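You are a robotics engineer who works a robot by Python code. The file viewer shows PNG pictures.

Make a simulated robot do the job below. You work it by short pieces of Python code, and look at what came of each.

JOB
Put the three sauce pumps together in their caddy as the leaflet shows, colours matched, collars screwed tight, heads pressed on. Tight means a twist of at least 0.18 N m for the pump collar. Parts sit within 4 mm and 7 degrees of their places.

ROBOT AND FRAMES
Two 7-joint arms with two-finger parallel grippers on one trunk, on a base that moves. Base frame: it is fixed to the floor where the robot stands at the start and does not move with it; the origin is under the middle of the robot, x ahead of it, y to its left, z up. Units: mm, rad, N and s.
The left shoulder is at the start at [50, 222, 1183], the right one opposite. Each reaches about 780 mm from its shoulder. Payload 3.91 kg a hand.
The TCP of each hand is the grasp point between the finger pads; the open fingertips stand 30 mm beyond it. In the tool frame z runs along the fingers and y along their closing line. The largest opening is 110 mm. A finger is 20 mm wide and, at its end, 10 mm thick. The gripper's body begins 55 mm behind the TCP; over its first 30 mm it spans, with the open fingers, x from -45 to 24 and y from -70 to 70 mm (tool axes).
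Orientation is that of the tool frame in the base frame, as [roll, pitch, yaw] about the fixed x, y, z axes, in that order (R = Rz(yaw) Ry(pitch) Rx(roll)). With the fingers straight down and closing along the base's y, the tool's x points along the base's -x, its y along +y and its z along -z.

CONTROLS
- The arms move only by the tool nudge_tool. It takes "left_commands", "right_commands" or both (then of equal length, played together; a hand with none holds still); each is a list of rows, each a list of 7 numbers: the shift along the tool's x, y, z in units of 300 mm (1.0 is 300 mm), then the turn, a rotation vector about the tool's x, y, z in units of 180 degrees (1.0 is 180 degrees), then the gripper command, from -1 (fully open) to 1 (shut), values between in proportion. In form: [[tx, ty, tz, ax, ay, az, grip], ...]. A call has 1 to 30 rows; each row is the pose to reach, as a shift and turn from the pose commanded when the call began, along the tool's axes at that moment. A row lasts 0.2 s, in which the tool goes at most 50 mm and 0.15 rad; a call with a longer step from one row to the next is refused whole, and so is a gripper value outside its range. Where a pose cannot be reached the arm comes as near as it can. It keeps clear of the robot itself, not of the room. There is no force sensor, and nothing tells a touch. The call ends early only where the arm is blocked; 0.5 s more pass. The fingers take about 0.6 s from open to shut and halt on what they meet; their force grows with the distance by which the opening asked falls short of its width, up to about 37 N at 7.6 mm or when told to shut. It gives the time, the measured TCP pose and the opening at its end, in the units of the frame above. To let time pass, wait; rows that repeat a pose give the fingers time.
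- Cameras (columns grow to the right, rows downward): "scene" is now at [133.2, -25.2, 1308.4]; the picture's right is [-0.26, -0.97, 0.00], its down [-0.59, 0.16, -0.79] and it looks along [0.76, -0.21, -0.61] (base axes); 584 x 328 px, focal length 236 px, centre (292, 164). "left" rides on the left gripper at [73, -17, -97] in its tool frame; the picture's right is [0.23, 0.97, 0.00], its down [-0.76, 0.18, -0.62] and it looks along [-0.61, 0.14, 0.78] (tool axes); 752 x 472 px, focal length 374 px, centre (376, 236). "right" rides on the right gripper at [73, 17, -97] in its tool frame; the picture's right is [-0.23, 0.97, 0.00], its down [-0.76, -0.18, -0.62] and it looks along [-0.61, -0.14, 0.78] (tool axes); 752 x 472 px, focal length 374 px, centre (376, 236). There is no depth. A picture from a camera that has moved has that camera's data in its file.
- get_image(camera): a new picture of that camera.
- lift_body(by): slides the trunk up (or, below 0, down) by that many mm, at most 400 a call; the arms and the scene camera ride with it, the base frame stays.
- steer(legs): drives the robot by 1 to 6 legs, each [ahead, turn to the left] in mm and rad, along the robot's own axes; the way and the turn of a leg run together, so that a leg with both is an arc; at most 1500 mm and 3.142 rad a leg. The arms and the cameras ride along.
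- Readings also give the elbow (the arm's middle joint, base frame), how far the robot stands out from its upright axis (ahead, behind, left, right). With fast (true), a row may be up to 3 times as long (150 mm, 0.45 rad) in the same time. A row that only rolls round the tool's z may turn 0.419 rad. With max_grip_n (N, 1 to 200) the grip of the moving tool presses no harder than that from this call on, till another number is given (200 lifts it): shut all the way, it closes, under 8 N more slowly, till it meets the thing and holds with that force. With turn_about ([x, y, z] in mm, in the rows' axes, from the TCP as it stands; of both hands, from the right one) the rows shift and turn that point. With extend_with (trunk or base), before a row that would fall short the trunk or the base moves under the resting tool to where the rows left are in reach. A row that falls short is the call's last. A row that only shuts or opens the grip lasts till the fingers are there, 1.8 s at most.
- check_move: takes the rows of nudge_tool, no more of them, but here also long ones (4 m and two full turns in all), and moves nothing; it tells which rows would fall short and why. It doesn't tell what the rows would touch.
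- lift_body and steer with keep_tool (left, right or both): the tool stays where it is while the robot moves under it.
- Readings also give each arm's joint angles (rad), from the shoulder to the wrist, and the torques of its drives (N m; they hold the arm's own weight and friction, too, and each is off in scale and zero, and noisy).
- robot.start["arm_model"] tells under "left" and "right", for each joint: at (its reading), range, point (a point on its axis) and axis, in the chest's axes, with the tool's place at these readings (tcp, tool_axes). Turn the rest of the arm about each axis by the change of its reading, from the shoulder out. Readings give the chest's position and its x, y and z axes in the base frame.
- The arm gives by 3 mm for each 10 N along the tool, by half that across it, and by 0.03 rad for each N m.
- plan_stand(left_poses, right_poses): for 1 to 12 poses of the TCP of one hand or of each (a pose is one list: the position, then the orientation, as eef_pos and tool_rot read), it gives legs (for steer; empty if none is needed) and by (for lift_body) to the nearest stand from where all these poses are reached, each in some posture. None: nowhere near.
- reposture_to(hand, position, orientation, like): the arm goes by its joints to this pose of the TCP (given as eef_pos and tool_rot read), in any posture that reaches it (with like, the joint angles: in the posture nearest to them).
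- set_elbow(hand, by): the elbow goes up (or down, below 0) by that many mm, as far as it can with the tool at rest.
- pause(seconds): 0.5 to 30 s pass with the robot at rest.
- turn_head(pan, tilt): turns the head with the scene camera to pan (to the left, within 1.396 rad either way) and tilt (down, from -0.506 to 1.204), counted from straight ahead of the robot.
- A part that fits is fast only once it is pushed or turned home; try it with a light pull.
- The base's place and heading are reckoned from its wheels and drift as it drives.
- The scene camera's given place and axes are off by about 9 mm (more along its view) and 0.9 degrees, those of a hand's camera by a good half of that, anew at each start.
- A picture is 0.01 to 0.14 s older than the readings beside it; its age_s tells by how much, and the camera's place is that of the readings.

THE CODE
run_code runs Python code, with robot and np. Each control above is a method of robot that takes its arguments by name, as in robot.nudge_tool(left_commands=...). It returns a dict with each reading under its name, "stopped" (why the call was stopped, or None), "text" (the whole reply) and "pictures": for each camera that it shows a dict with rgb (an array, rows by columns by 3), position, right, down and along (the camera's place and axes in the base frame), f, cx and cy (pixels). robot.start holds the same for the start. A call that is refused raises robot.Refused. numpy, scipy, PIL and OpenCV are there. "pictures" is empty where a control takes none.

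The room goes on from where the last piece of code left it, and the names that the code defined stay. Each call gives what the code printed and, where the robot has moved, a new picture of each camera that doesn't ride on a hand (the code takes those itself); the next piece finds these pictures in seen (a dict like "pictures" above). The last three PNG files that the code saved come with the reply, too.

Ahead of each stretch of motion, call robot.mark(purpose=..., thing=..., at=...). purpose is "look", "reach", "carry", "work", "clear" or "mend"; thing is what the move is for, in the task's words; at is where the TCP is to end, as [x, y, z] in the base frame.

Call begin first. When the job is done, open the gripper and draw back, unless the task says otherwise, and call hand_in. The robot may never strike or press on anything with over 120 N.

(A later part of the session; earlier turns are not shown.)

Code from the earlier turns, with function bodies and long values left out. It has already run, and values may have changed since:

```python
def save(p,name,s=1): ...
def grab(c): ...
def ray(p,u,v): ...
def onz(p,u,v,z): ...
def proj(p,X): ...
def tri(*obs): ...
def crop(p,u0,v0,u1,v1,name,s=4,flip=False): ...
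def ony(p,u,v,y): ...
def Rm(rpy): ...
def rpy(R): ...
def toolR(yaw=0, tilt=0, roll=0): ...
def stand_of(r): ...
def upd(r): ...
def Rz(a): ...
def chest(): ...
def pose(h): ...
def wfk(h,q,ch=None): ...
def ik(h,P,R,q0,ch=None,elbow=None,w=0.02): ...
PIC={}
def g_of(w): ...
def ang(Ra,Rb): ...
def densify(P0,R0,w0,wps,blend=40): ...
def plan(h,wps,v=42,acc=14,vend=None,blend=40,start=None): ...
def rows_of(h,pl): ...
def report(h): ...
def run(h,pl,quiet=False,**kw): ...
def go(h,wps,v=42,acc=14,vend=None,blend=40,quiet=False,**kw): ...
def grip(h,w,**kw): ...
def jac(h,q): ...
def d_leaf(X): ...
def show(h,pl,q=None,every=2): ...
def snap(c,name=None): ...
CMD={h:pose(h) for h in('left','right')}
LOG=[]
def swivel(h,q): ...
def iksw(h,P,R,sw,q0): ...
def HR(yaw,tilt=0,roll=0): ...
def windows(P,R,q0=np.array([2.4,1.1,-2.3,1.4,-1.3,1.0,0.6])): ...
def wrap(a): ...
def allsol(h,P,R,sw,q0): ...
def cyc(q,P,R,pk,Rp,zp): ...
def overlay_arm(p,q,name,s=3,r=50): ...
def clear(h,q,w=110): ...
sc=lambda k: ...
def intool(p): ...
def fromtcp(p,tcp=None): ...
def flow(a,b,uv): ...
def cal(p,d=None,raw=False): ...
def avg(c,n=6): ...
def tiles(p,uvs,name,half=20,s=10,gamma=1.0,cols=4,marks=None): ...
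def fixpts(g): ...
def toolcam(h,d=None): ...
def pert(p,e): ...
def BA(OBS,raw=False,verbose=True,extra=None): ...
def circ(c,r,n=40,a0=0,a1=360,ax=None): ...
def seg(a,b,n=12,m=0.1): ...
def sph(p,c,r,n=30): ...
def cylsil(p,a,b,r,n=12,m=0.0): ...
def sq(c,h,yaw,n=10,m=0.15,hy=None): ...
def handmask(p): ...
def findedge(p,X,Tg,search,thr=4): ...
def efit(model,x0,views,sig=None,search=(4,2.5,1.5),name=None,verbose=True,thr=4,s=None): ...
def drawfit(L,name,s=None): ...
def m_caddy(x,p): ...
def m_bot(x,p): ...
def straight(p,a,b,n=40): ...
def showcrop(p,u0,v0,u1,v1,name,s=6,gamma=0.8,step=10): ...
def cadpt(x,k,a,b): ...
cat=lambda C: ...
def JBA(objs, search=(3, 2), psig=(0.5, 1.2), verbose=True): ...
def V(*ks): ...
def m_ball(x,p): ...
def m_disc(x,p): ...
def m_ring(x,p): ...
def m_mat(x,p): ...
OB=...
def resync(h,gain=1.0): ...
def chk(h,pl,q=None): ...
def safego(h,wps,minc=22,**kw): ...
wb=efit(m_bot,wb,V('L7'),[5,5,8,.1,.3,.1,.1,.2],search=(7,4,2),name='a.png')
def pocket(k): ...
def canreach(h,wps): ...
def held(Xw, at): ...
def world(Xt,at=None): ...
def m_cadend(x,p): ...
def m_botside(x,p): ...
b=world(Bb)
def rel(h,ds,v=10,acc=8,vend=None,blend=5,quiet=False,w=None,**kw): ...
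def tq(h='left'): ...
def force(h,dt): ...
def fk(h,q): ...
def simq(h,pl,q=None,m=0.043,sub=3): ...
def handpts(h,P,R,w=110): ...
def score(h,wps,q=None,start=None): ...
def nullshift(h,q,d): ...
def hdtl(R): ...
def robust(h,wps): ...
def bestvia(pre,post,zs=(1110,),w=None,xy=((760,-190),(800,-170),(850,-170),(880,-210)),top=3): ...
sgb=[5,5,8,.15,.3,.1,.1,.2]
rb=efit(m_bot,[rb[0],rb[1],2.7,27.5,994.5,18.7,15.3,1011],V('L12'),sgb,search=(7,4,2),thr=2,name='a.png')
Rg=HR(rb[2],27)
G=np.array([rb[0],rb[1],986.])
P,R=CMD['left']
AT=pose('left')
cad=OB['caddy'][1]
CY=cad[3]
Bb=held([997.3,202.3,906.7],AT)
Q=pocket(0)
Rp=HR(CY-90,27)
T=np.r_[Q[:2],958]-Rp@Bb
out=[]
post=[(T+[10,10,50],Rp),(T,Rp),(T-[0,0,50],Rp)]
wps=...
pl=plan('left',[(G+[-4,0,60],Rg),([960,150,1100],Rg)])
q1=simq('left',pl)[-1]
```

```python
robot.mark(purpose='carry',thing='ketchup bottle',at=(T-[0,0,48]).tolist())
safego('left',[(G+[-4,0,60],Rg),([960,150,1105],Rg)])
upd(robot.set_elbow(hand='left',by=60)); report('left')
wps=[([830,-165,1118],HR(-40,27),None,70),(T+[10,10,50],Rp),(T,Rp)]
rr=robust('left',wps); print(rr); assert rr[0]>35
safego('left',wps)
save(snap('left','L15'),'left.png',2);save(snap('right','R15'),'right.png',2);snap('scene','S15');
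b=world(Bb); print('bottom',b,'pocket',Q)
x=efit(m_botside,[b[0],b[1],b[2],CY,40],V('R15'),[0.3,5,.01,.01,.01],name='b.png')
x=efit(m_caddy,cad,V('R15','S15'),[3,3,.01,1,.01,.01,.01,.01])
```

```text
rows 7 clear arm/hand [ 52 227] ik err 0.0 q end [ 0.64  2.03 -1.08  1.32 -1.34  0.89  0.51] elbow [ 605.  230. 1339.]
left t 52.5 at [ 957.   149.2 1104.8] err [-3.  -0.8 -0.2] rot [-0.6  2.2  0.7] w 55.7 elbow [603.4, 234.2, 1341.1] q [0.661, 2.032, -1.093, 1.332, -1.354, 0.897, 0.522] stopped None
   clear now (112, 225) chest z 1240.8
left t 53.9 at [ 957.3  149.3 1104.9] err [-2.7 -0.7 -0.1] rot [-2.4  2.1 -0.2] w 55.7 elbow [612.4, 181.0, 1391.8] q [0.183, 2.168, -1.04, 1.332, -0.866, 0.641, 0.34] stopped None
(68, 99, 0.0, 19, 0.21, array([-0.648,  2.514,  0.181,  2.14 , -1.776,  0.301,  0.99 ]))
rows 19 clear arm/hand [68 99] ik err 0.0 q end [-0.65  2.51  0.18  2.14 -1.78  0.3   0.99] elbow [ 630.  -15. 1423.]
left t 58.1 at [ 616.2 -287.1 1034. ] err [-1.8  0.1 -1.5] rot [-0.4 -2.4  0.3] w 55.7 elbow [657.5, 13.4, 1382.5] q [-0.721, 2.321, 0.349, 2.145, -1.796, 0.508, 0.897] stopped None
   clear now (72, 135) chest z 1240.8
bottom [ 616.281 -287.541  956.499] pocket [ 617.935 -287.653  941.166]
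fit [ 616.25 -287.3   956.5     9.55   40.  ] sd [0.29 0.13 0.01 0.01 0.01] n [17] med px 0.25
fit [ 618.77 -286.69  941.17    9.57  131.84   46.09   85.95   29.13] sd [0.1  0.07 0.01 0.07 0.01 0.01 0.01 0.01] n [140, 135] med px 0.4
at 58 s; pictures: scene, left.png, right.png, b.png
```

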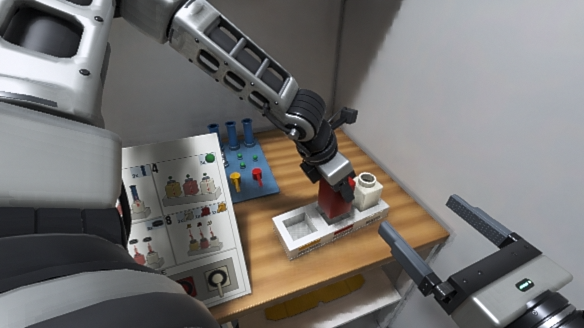

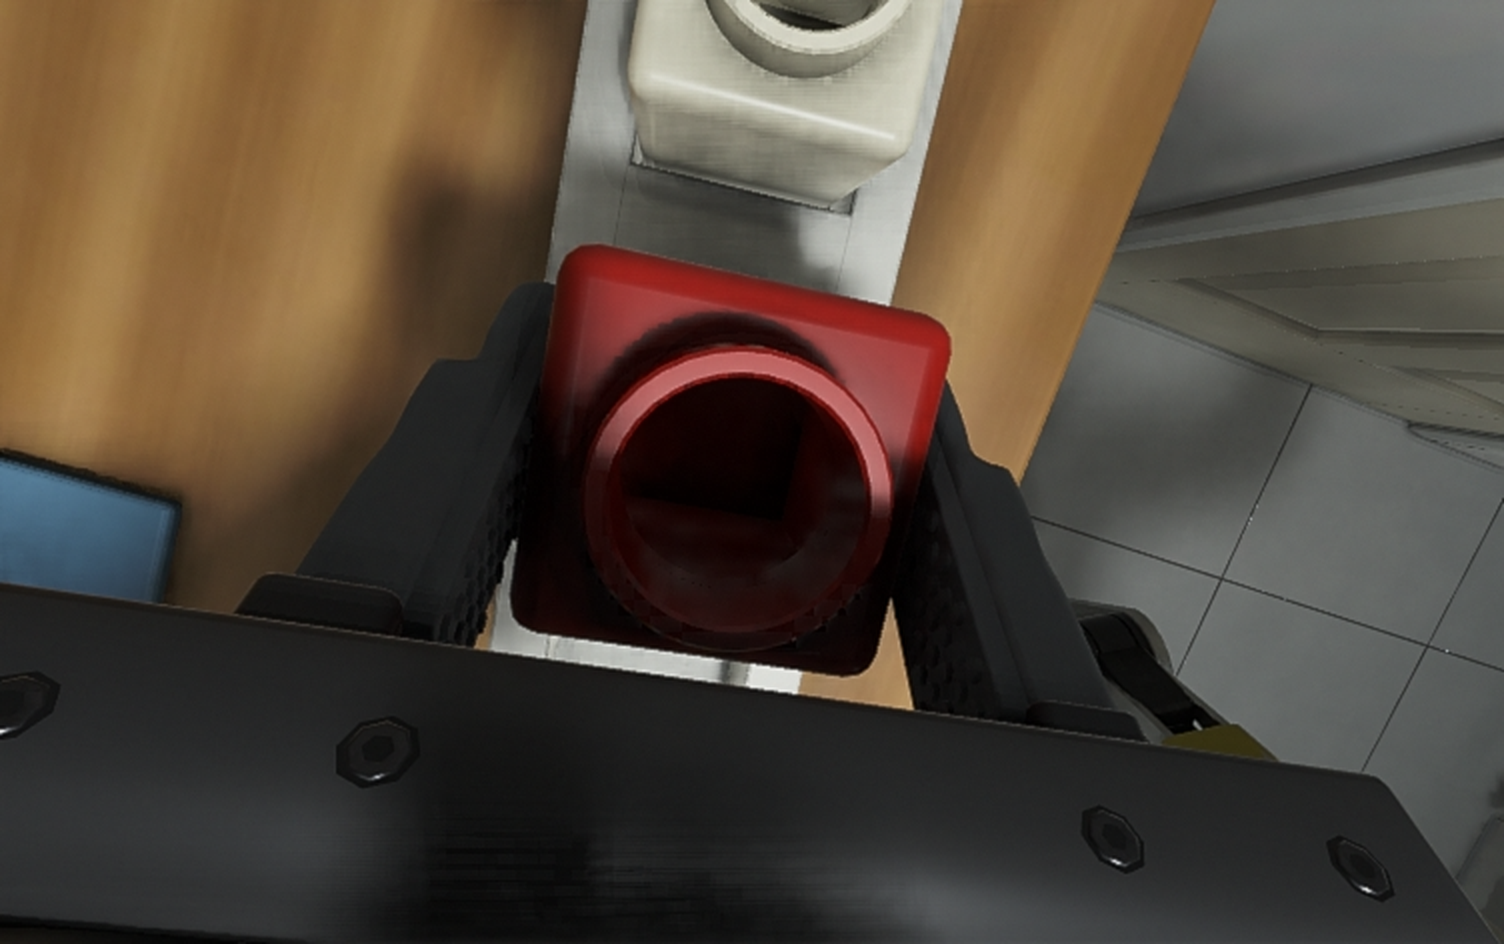

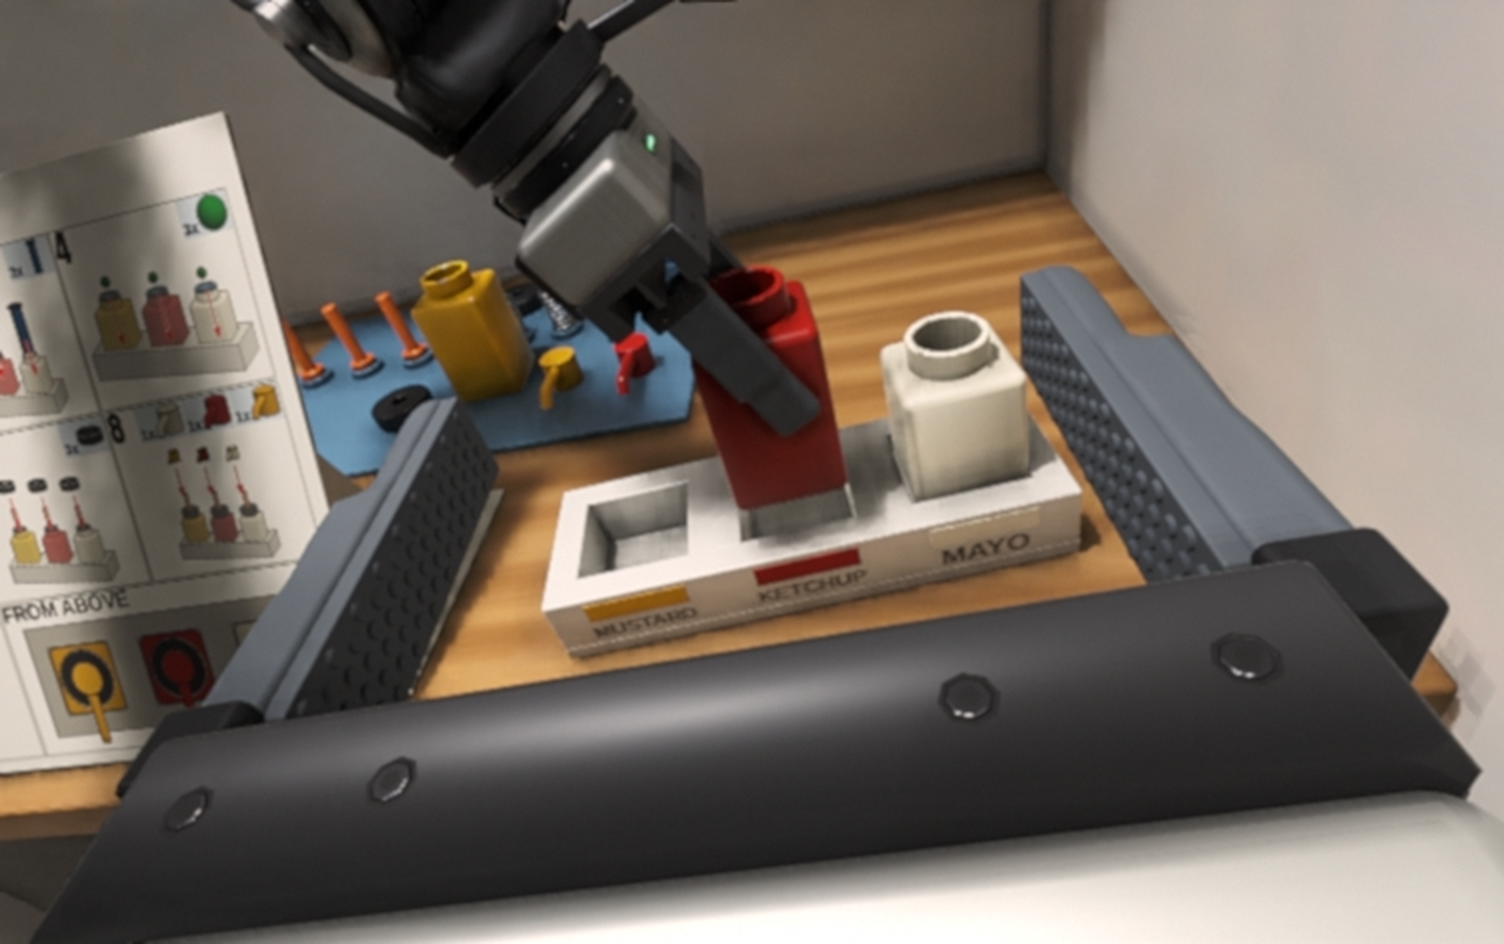

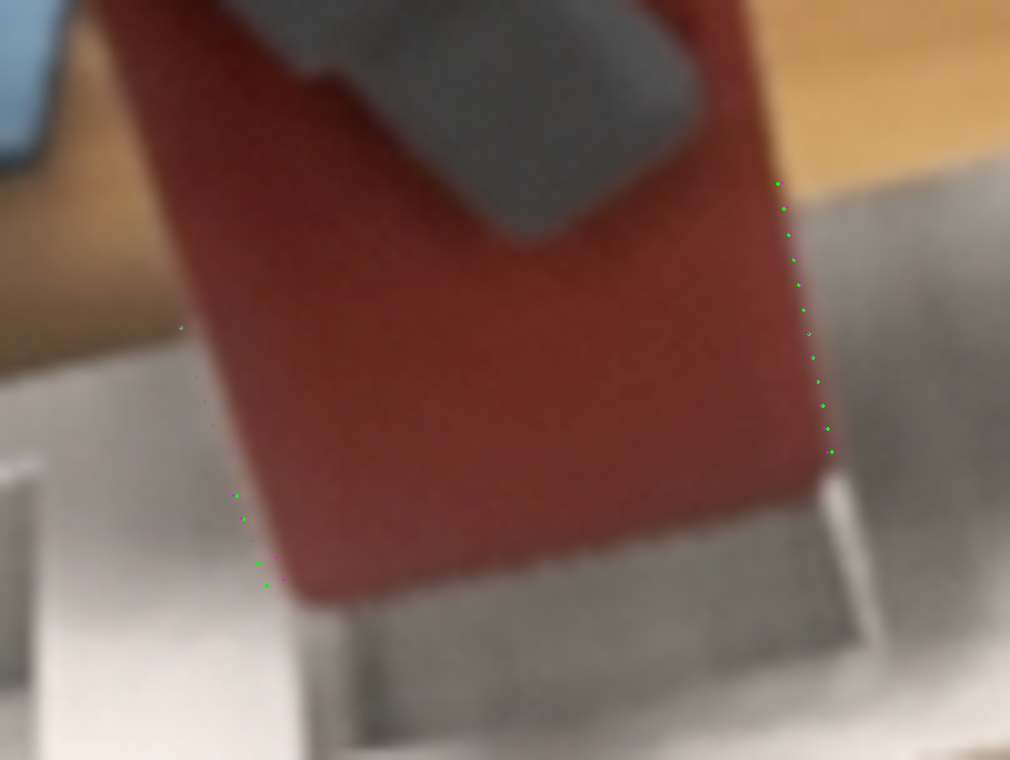

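```python
def m_cadmid(k):
    def m(x,p):
        c=np.array([x[0],x[1],cad[2]]); R=Rz(np.radians(x[2])); hl,hw,pi,hp=cad[4:8]; f=lambda a,b:c+R@[a,b,0]; y0=k*pi
        return [seg(f(hw,y0-110),f(hw,y0-35),25,0),seg(f(-hw,y0-110),f(-hw,y0-35),25,0),seg(f(-hp,y0-pi+hp),f(hp,y0-pi+hp),20)]
    return m
x=efit(m_cadmid(0),[cad[0],cad[1],cad[3]],V('L15'),name='a.png')
d=np.r_[x[:2],0]-np.r_[b[:2],0]; print(d)
```

```text
fit [ 616.81 -286.87    9.41] sd [0.14 0.06 0.11] n [51] med px 0.11
[0.526 0.676 0.   ]
at 58 s; pictures: a.png
```

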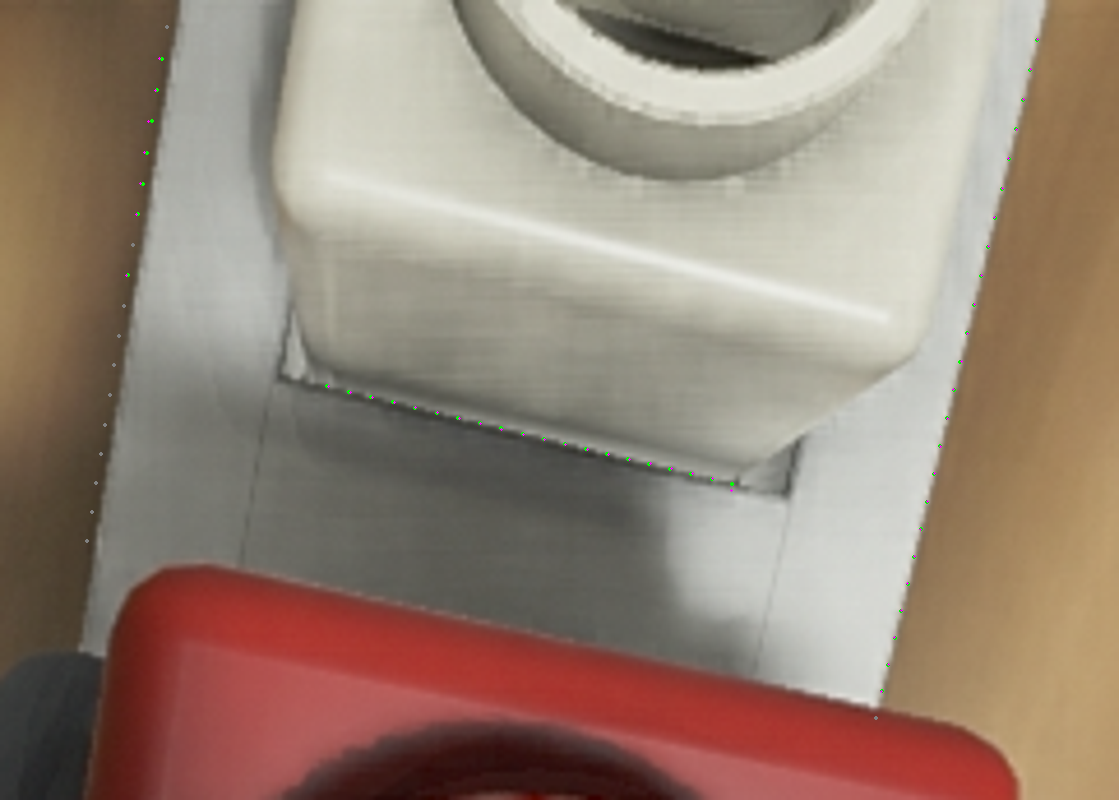

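```python
def ez(): return (pose('left')[0]-CMD['left'][0])[2]
e0=ez()
rel('left',[[0.5,0.5,-8],[0.5,0.5,-21]],v=8,vend=4); print(world(Bb))
if ez()-e0<2.2:
    rel('left',[[0,0,909.9-2.5-world(Bb)[2]]],v=10,vend=2.5); print(world(Bb))
save(snap('right','R16'),'right.png',2);snap('left','L16');
```

```text
left t 59.1 at [ 618.5 -288.  1014.5] err [-0.  -1.3 -0. ] rot [ 1.1  0.7 -1.1] w 55.7 elbow [666.6, 5.8, 1370.5] q [-0.801, 2.316, 0.365, 2.129, -1.908, 0.497, 0.976] stopped None
[ 618.338 -288.325  936.998]
left t 60.3 at [ 617.4 -288.3  987. ] err [-1.1 -1.6  2.1] rot [-2.  -4.5  0.3] w 55.7 elbow [675.3, -2.7, 1350.2] q [-0.92, 2.299, 0.41, 2.105, -2.058, 0.501, 1.073] stopped None
[ 617.642 -288.871  909.5  ]
at 60 s; pictures: scene, right.png
```

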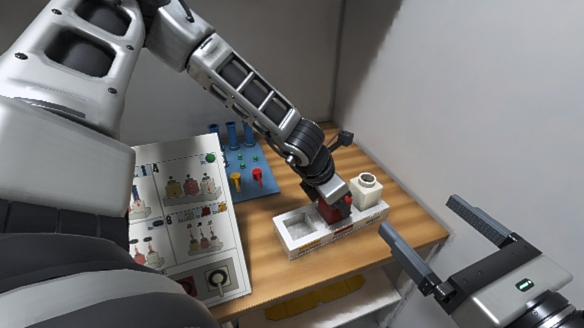

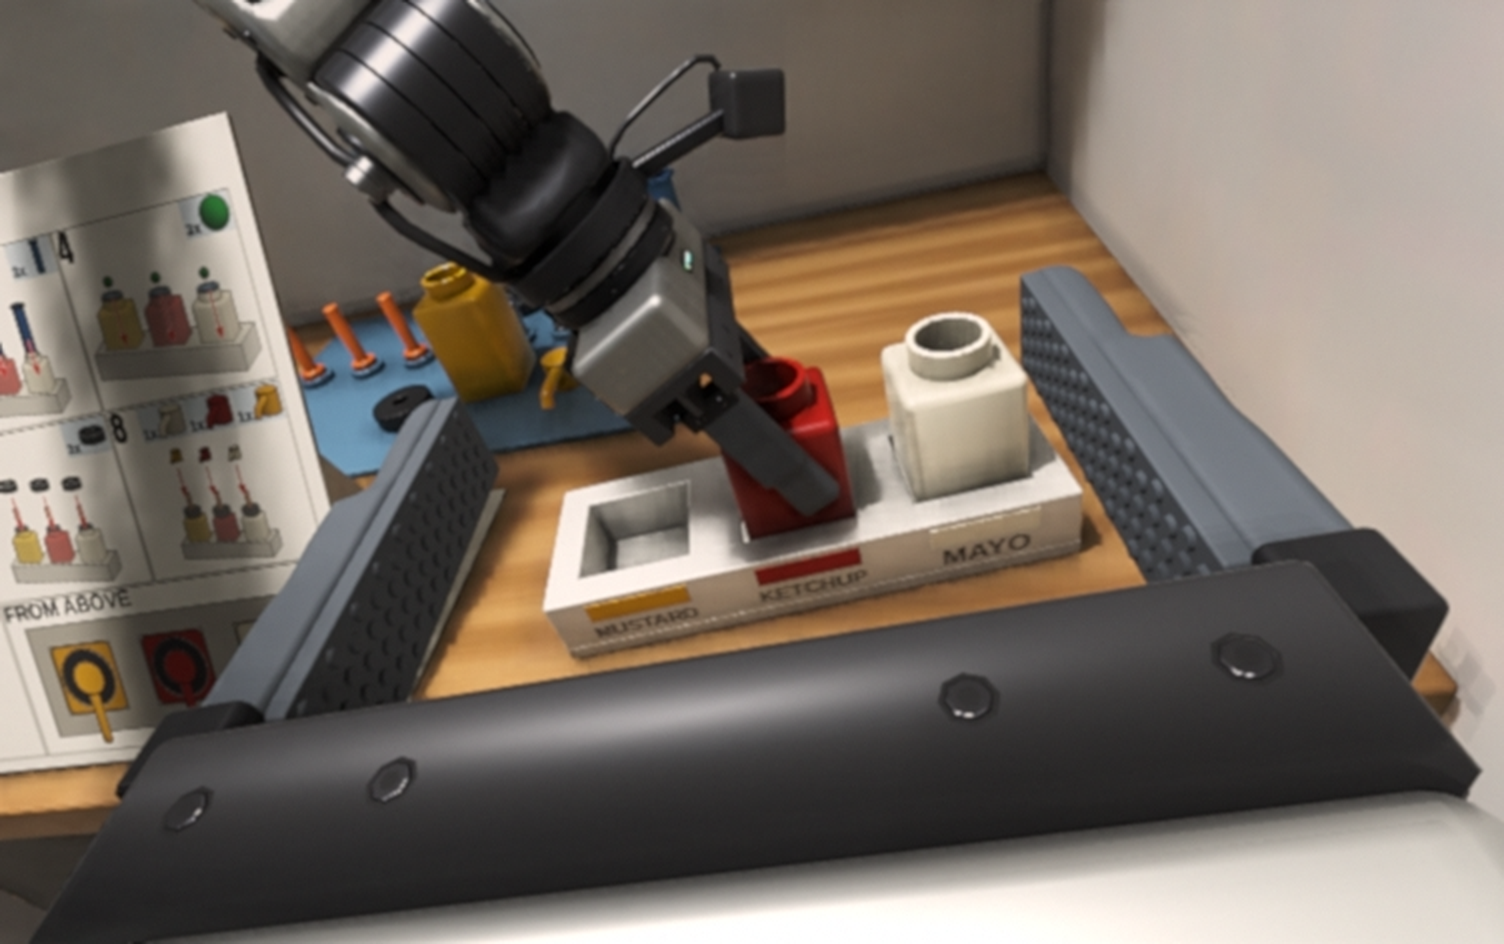

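```python
def release(w,thing,up=2.0,n=2):
    P,R=CMD['left']; robot.mark(purpose='clear',thing=thing,at=(P+[0,0,70]).tolist())
    run('left',[(P+[0,0,up],R,w)]*n,quiet=True)
release(74,'ketchup bottle')
yb=OB['yb'][1]; Rg=HR(5.4,0); G=np.array([yb[0],yb[1],986.]); P,R=CMD['left']
wps=bestvia([(P+[0,10,80],R,74)],[(G+[0,-10,110],Rg,74),(G+[0,0,75],Rg,74),(G,Rg,74)],w=74,zs=(1100,1150),xy=((720,-230),(760,-190),(800,-170),(840,-170)))
```

```text
46.0 (37, 72, 0.1, 20, 0.19) (720, -230, 1100, 0.5) [-0.08  1.85 -0.46  1.52 -1.22  1.06  0.94]
46.0 (37, 77, 0.1, 20, 0.19) (720, -230, 1150, 0.5) [-0.06  1.84 -0.47  1.52 -1.24  1.07  0.94]
46.0 (37, 85, 0.1, 20, 0.19) (760, -190, 1100, 0.5) [-0.11  1.86 -0.46  1.52 -1.2   1.04  0.93]
at 61 s; pictures: scene
```

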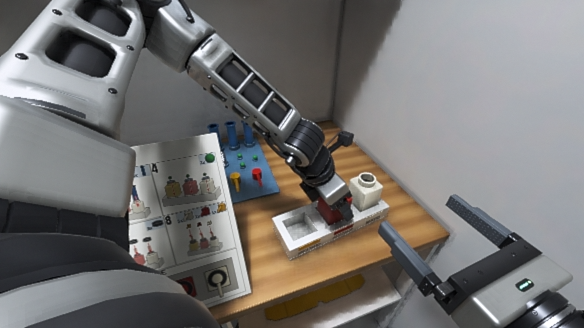

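```python
robot.mark(purpose='reach',thing='mustard bottle',at=G.tolist())
wps[1]=(np.array([770,-185,1105.]),HR(-30,10),74,70)
safego('left',wps[:2]); snap('left','L17');snap('right','R17');snap('scene','S17')
rr=robust('left',[(G+[-5,-15,105],Rg,74),(G+[0,0,75],Rg,74),(G,Rg,74)]); print(rr); assert rr[0]>30
safego('left',[(G+[-5,-15,105],Rg,74),(G+[0,0,72],Rg,74)])
save(snap('left','L18'),'left.png',2)
yb1=efit(m_bot,[yb[0],yb[1],5.4,27.5,993.5,18.7,15.3,1010.7],V('L18'),sgb,search=(6,3,2),thr=3,name='a.png')
```

```text
rows 13 clear arm/hand [44 81] ik err 0.1 q end [-0.39  2.2   0.11  1.78 -1.17  1.04  0.83] elbow [ 650.   85. 1396.]
left t 63.7 at [ 768.8 -185.7 1104.5] err [-1.2 -0.7 -0.5] rot [0.4 3.8 0.3] w 73.6 elbow [649.1, 82.6, 1402.4] q [-0.391, 2.213, 0.103, 1.777, -1.155, 1.028, 0.829] stopped None
   clear now (95, 95) chest z 1240.6
(74, 96, 0.0, 11, 0.11, array([-0.127,  1.87 , -0.45 ,  1.521, -1.192,  1.034,  0.926]))
rows 10 clear arm/hand [88 96] ik err 0.0 q end [ 0.01  2.01 -0.5   1.54 -1.07  1.15  0.88] elbow [ 645.  161. 1358.]
left t 66.1 at [ 843.8  -14.9 1058.5] err [-1.3  0.3  0.5] rot [0.5 1.1 1.8] w 73.6 elbow [644.4, 160.5, 1361.1] q [0.012, 2.011, -0.499, 1.552, -1.075, 1.143, 0.89] stopped None
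   clear now (119, 137) chest z 1240.6
fit [ 844.64  -14.74    5.1    27.51  993.43   18.49   15.67 1010.8 ] sd [0.08 0.04 0.24 0.05 0.21 0.04 0.04 0.16] n [105] med px 0.22
at 66 s; pictures: scene, left.png, a.png
```

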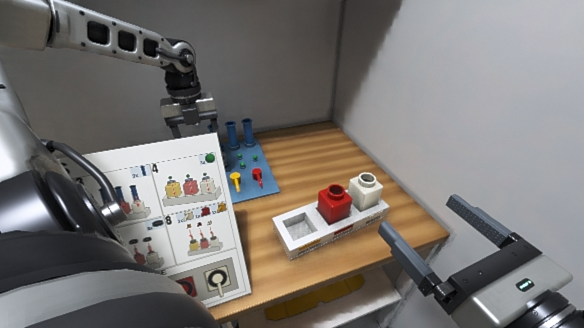

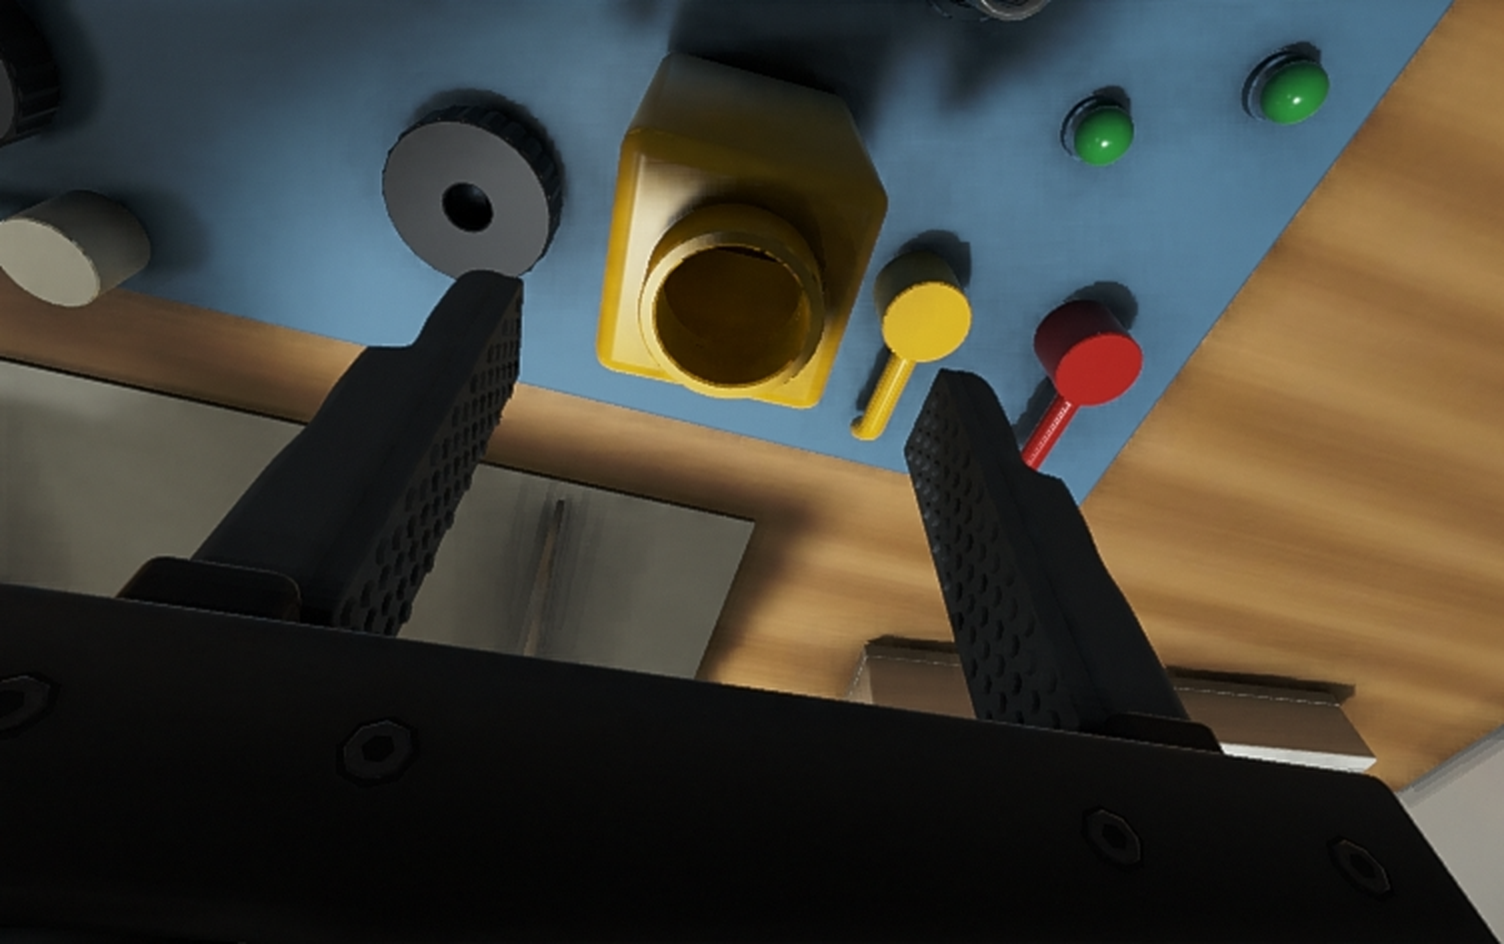

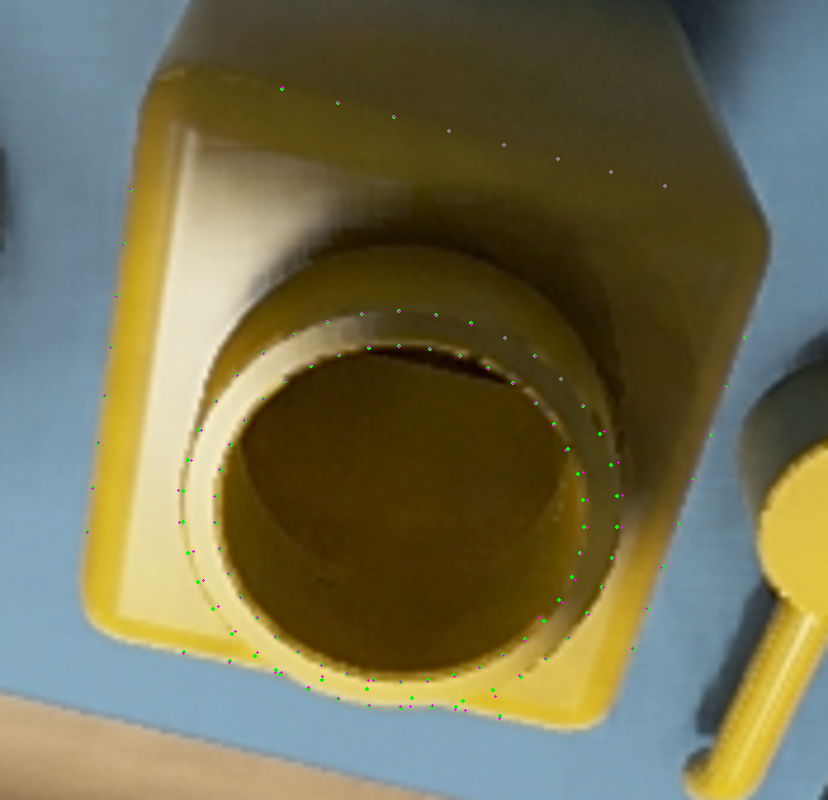

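```python
Rg=HR(5.15,0); G=np.array([845.3,-15,986.])
safego('left',[(G,Rg,72)],v=25,acc=12)
snap('left','L19'); yb2=efit(m_bot,yb1,V('L19'),sgb,search=(6,3,2),thr=3)
assert np.hypot(*(yb2[:2]-pose('left')[0][:2]))<3
grip('left',0,max_grip_n=30)
snap('left','L20'); AT=pose('left'); yb3=efit(m_bot,yb2,V('L20'),sgb,search=(5,3,2),thr=3)
Bb=held([(yb3[0]+844.9)/2,yb3[1],906.7],AT); print(Bb)
Q=pocket(1); Rp=HR(CY-90,0); T=np.r_[Q[:2],958]-Rp@Bb
wps=bestvia([(G+[0,-3,70],Rg)],[(T+[15,0,55],Rp),(T,Rp),(T-[0,0,50],Rp)],zs=(1090,1120),xy=((740,-200),(770,-185),(800,-170)))
```

```text
rows 5 clear arm/hand [ 81 140] ik err 0.0 q end [-0.13  1.87 -0.45  1.52 -1.19  1.04  0.92] elbow [ 662.  158. 1317.]
left t 67.4 at [846.4 -16.3 985.9] err [ 1.1 -1.3 -0.1] rot [1.2 4.1 6.1] w 71.8 elbow [664.7, 159.2, 1317.2] q [-0.138, 1.864, -0.436, 1.517, -1.196, 1.04, 0.929] stopped None
   clear now (81, 167) chest z 1240.6
fit [ 846.22  -15.86    5.2    27.57  993.54   18.31   16.03 1010.92] sd [0.15 0.04 0.22 0.07 0.22 0.05 0.04 0.14] n [84] med px 0.19
left t 68.4 at [844.3 -16.2 986. ] err [-1.  -1.2  0. ] rot [ 0.5  1.  -2.9] w 55.8 elbow [664.7, 159.2, 1317.2] q [-0.133, 1.868, -0.443, 1.52, -1.194, 1.037, 0.922] stopped None
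fit [ 844.84  -16.21    5.55   27.49  993.42   18.25   15.99 1010.82] sd [0.17 0.05 0.38 0.1  0.26 0.05 0.04 0.16] n [78] med px 0.14
[ 0.646  0.109 79.299]
64.0 (55, 78, 0.0, 21, 0.12) (740, -200, 1090, 0.85) [-0.8   2.35  0.32  2.13 -1.37  0.79  0.55]
64.0 (56, 78, 0.0, 21, 0.13) (740, -200, 1120, 0.85) [-0.79  2.36  0.32  2.13 -1.36  0.78  0.55]
64.0 (55, 78, 0.0, 21, 0.13) (770, -185, 1090, 0.85) [-0.8   2.35  0.32  2.13 -1.37  0.79  0.55]
at 68 s; pictures: scene
```

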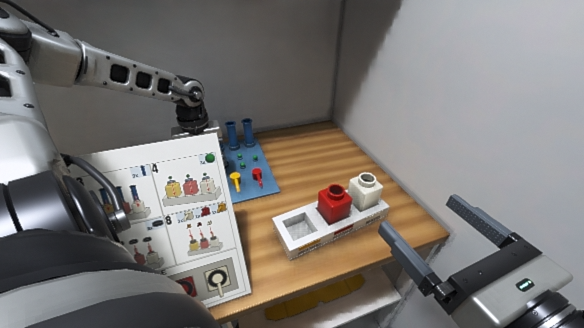

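```python
E=np.array([l[2][0]-l[1][0] for l in LOG]); print(E.mean(0),E[:,:2].std(0))
BIAS=np.array([-0.6,-0.8,-0.3])
robot.mark(purpose='carry',thing='mustard bottle',at=(T-[0,0,48]).tolist())
safego('left',[(G+[0,-3,70],Rg),([755,-190,1095],HR(-55,0),None,70),(T+[15,0,50],Rp),(T-BIAS,Rp)])
save(snap('left','L21'),'left.png',2);save(snap('right','R21'),'right.png',2);snap('scene','S21');
b=world(Bb); print('bottom',b,'pocket',Q)
x=efit(m_botside,[b[0],b[1],b[2],CY,40],V('R21'),[0.3,5,.01,.01,.01])
x=efit(m_caddy,cad,V('R21','S21'),[3,3,.01,1,.01,.01,.01,.01]); print(np.r_[x[:2],0]+Rz(np.radians(x[3]))@[0,cad[6],0])
def m_cadfirst(x,p):
    c=np.array([x[0],x[1],cad[2]]); R=Rz(np.radians(x[2])); hl,hw,pi,hp=cad[4:8]; hw=x[3]; f=lambda a,b:c+R@[a,b,0]
    return [seg(f(hw,-10),f(hw,80),25,0),seg(f(-hw,-10),f(-hw,80),25,0),seg(f(-hp,pi-hp),f(hp,pi-hp),20)]
x=efit(m_cadfirst,[cad[0],cad[1],cad[3],45.6],V('L21'),name='a.png'); print(np.r_[x[:2],0]+Rz(np.radians(x[2]))@[0,cad[6],0])
```

```text
[-0.65  -0.919 -0.249] [0.846 0.703]
rows 18 clear arm/hand [81 77] ik err 0.0 q end [-0.64  2.3   0.35  2.15 -1.25  0.94  0.47] elbow [ 657.   29. 1393.]
left t 72.4 at [ 603.3 -201.  1035.9] err [-1.   0.4 -1.7] rot [ 0.4 -2.6  0.2] w 55.4 elbow [654.1, 25.5, 1397.2] q [-0.637, 2.316, 0.34, 2.155, -1.251, 0.923, 0.48] stopped None
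   clear now (85, 79) chest z 1240.6
bottom [ 603.503 -201.621  956.601] pocket [ 603.679 -202.892  941.166]
fit [ 603.79 -202.47  956.6     9.55   40.  ] sd [0.28 0.2  0.01 0.01 0.01] n [24] med px 0.26
fit [ 617.7  -287.66  941.17    9.57  131.84   46.09   85.95   29.13] sd [0.09 0.07 0.01 0.06 0.01 0.01 0.01 0.01] n [121, 135] med px 0.24
[ 603.401 -202.908    0.   ]
fit [ 617.47 -287.59    9.35   45.43] sd [0.14 0.05 0.14 0.05] n [44] med px 0.15
[ 603.498 -202.78     0.   ]
at 72 s; pictures: scene, left.png, right.png, a.png
```

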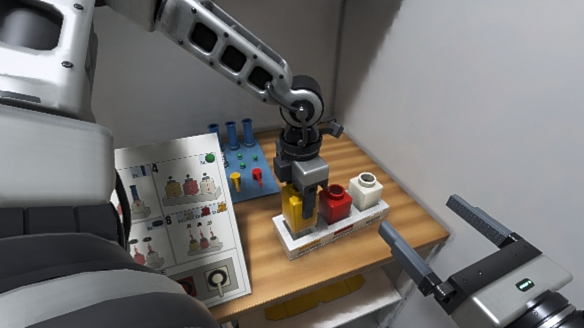

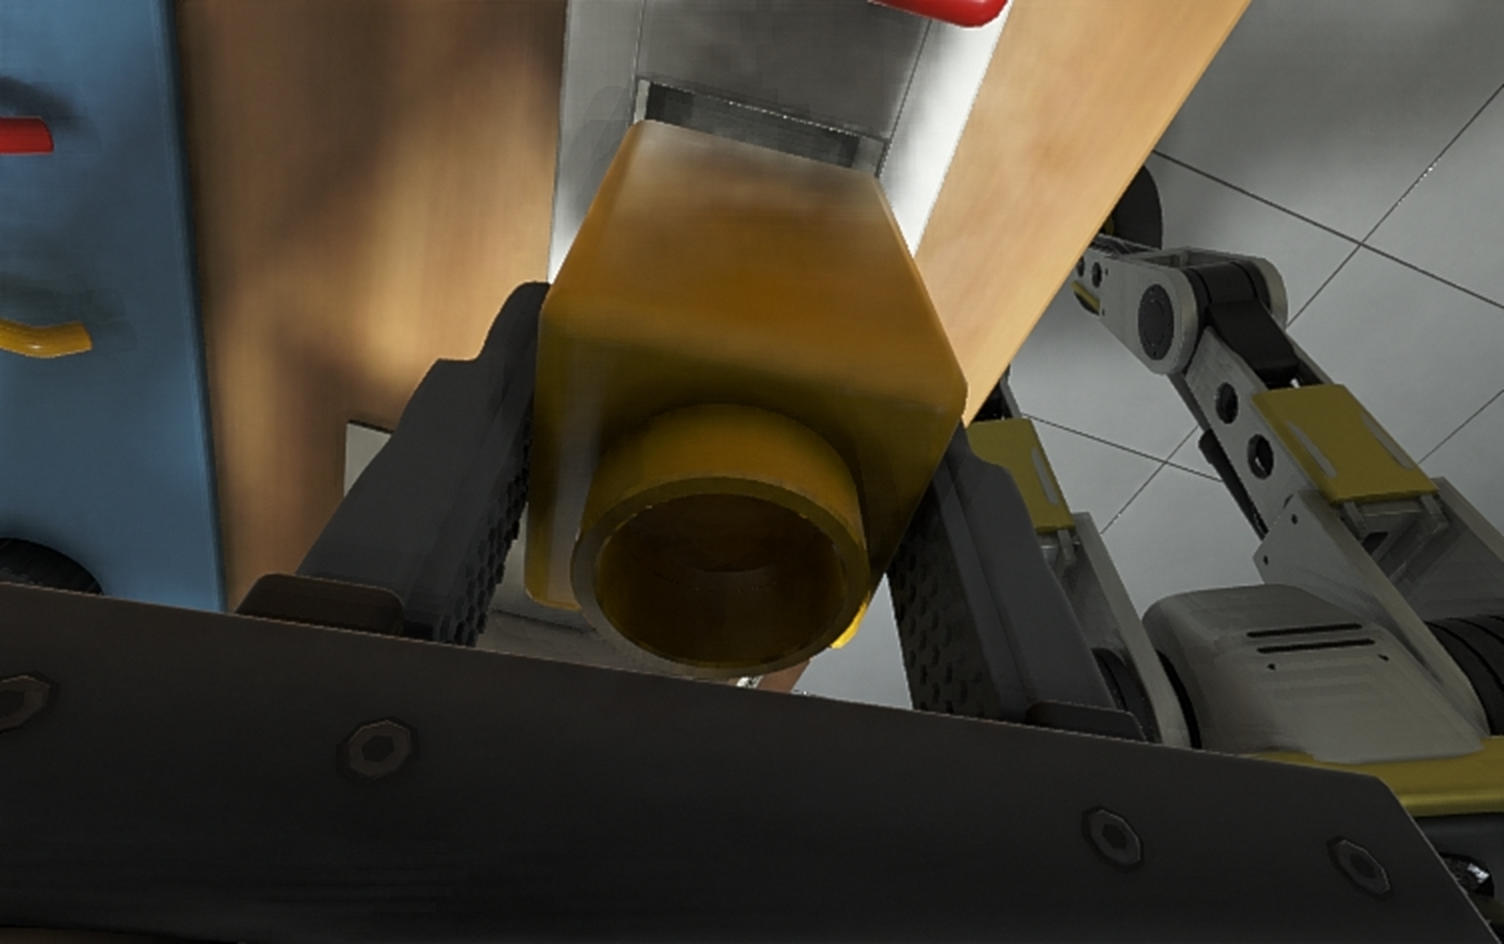

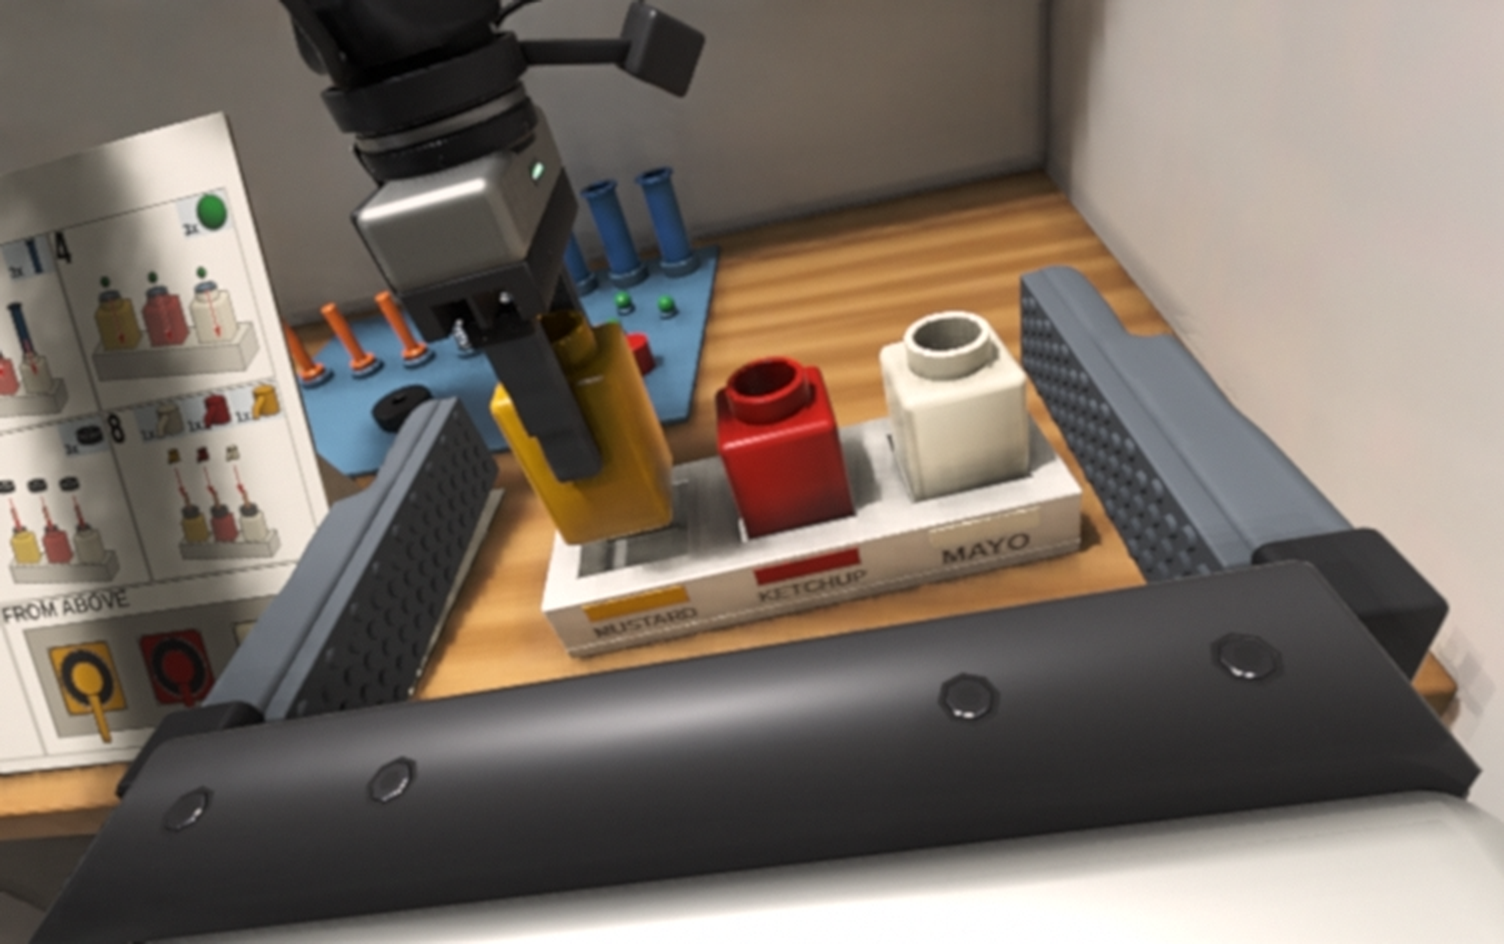

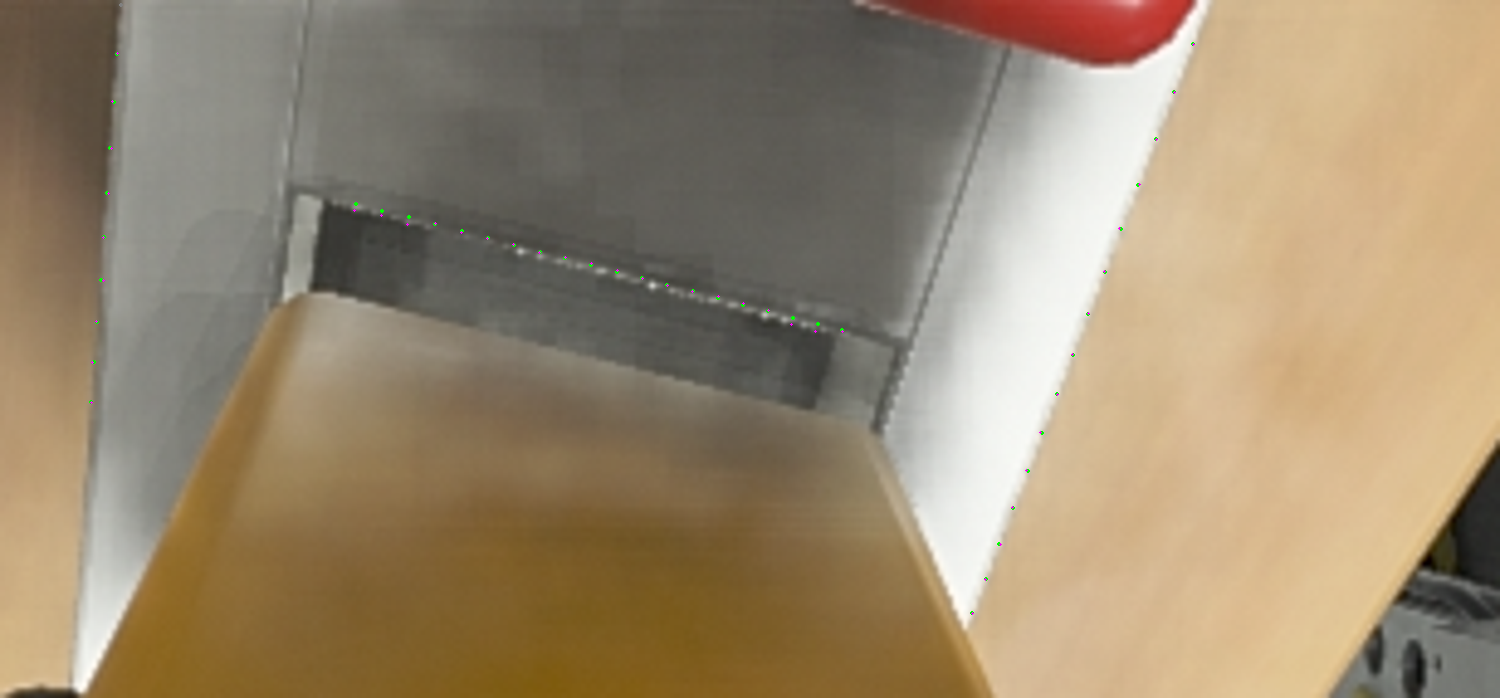

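```python
rel('left',[[-0.1,-0.2,-8],[-0.1,-0.2,-22]],v=9,vend=5); print(world(Bb))
if ez()<2:
    zc=(CMD['left'][0]+CMD['left'][1]@Bb)[2]
    rel('left',[[0,0,909.8-2.5-zc]],v=10,vend=2.5); print(world(Bb))
save(snap('right','R22'),'right.png',2);snap('left','L22');
```

```text
left t 73.5 at [ 603.5 -202.3 1014.4] err [-0.7 -0.7 -1.2] rot [ 0.8 -4.5  2.2] w 55.4 elbow [658.6, 12.8, 1390.2] q [-0.707, 2.335, 0.33, 2.145, -1.302, 0.86, 0.51] stopped None
[ 603.861 -202.894  935.101]
left t 74.8 at [ 603.1 -202.5  988.4] err [-1.1 -0.9  1.8] rot [ 2.6 -3.2  0.2] w 55.4 elbow [664.8, -1.1, 1375.8] q [-0.801, 2.347, 0.335, 2.128, -1.375, 0.805, 0.555] stopped None
[ 603.355 -202.952  909.1  ]
at 75 s; pictures: scene, right.png
```

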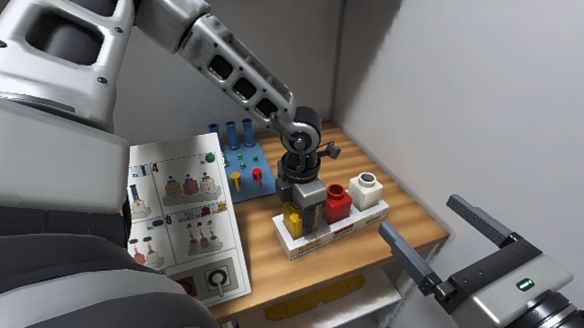

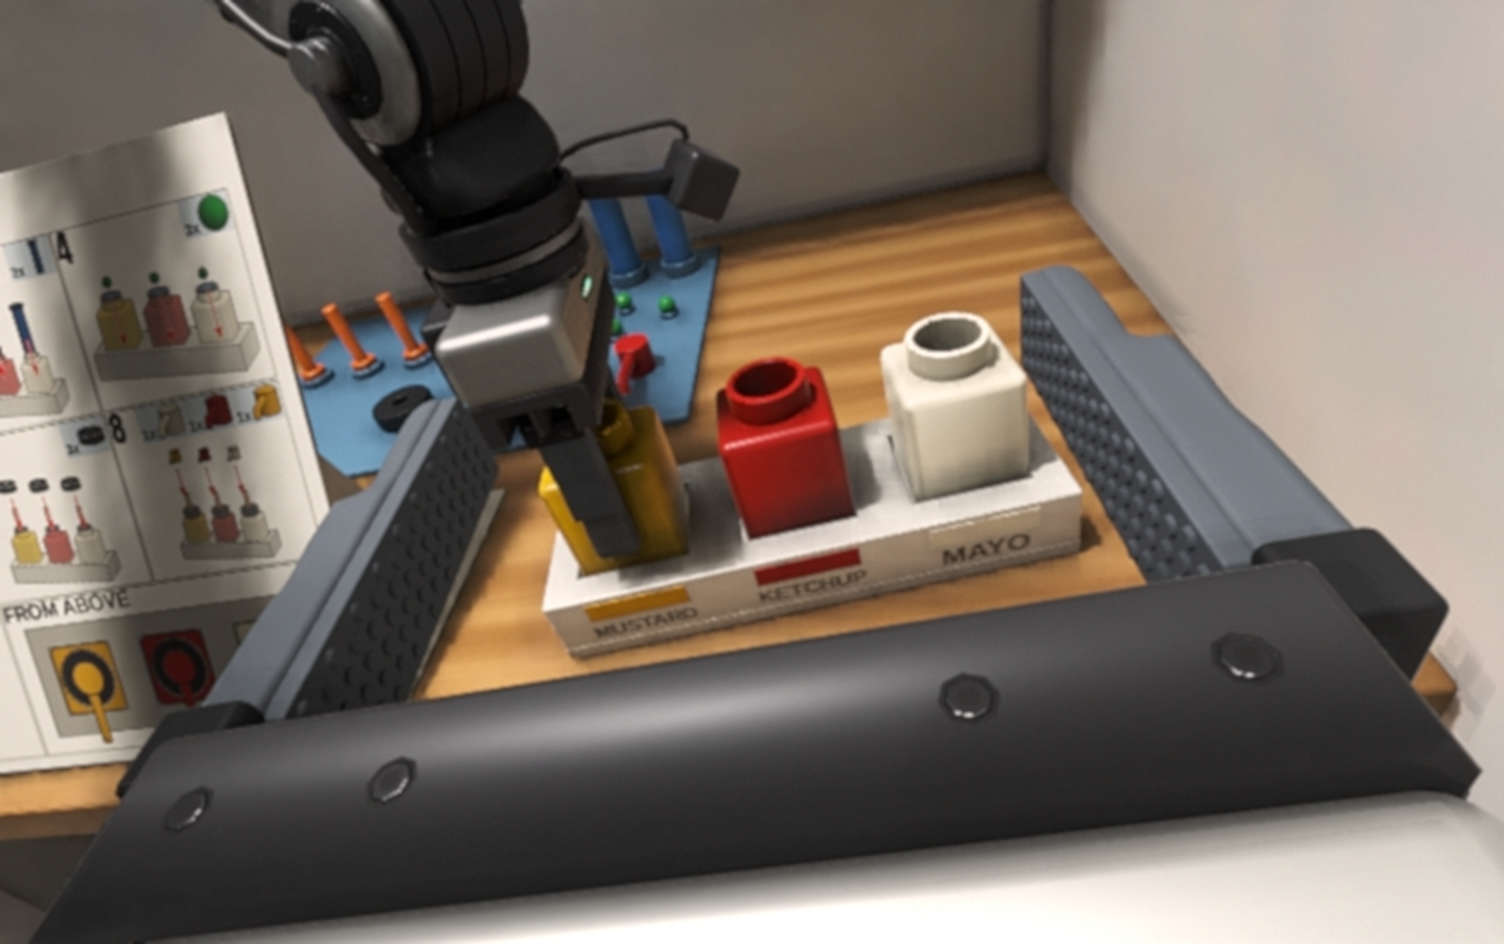

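```python
def m_barrel(x,p): return cylsil(p,[x[0],x[1],925],[x[0]+x[3],x[1]+x[4],985],x[2],20)
c3=OB['cyl3'][1]
x=efit(m_barrel,[c3[0],c3[1],14.3,0,0],V('L6','L3','L2'),[3,3,2,1,1],name='a.png')
showcrop(PIC['L3'],70,0,280,110,'b.png',8,gamma=0.55); showcrop(PIC['L6'],530,140,752,260,'c.png',7,gamma=0.55)
```

```text
fit [1008.39  -44.71   14.5    -0.51    0.67] sd [0.1  0.15 0.04 0.16 0.24] n [39, 38, 40] med px 0.22
at 75 s; pictures: a.png, b.png, c.png
```

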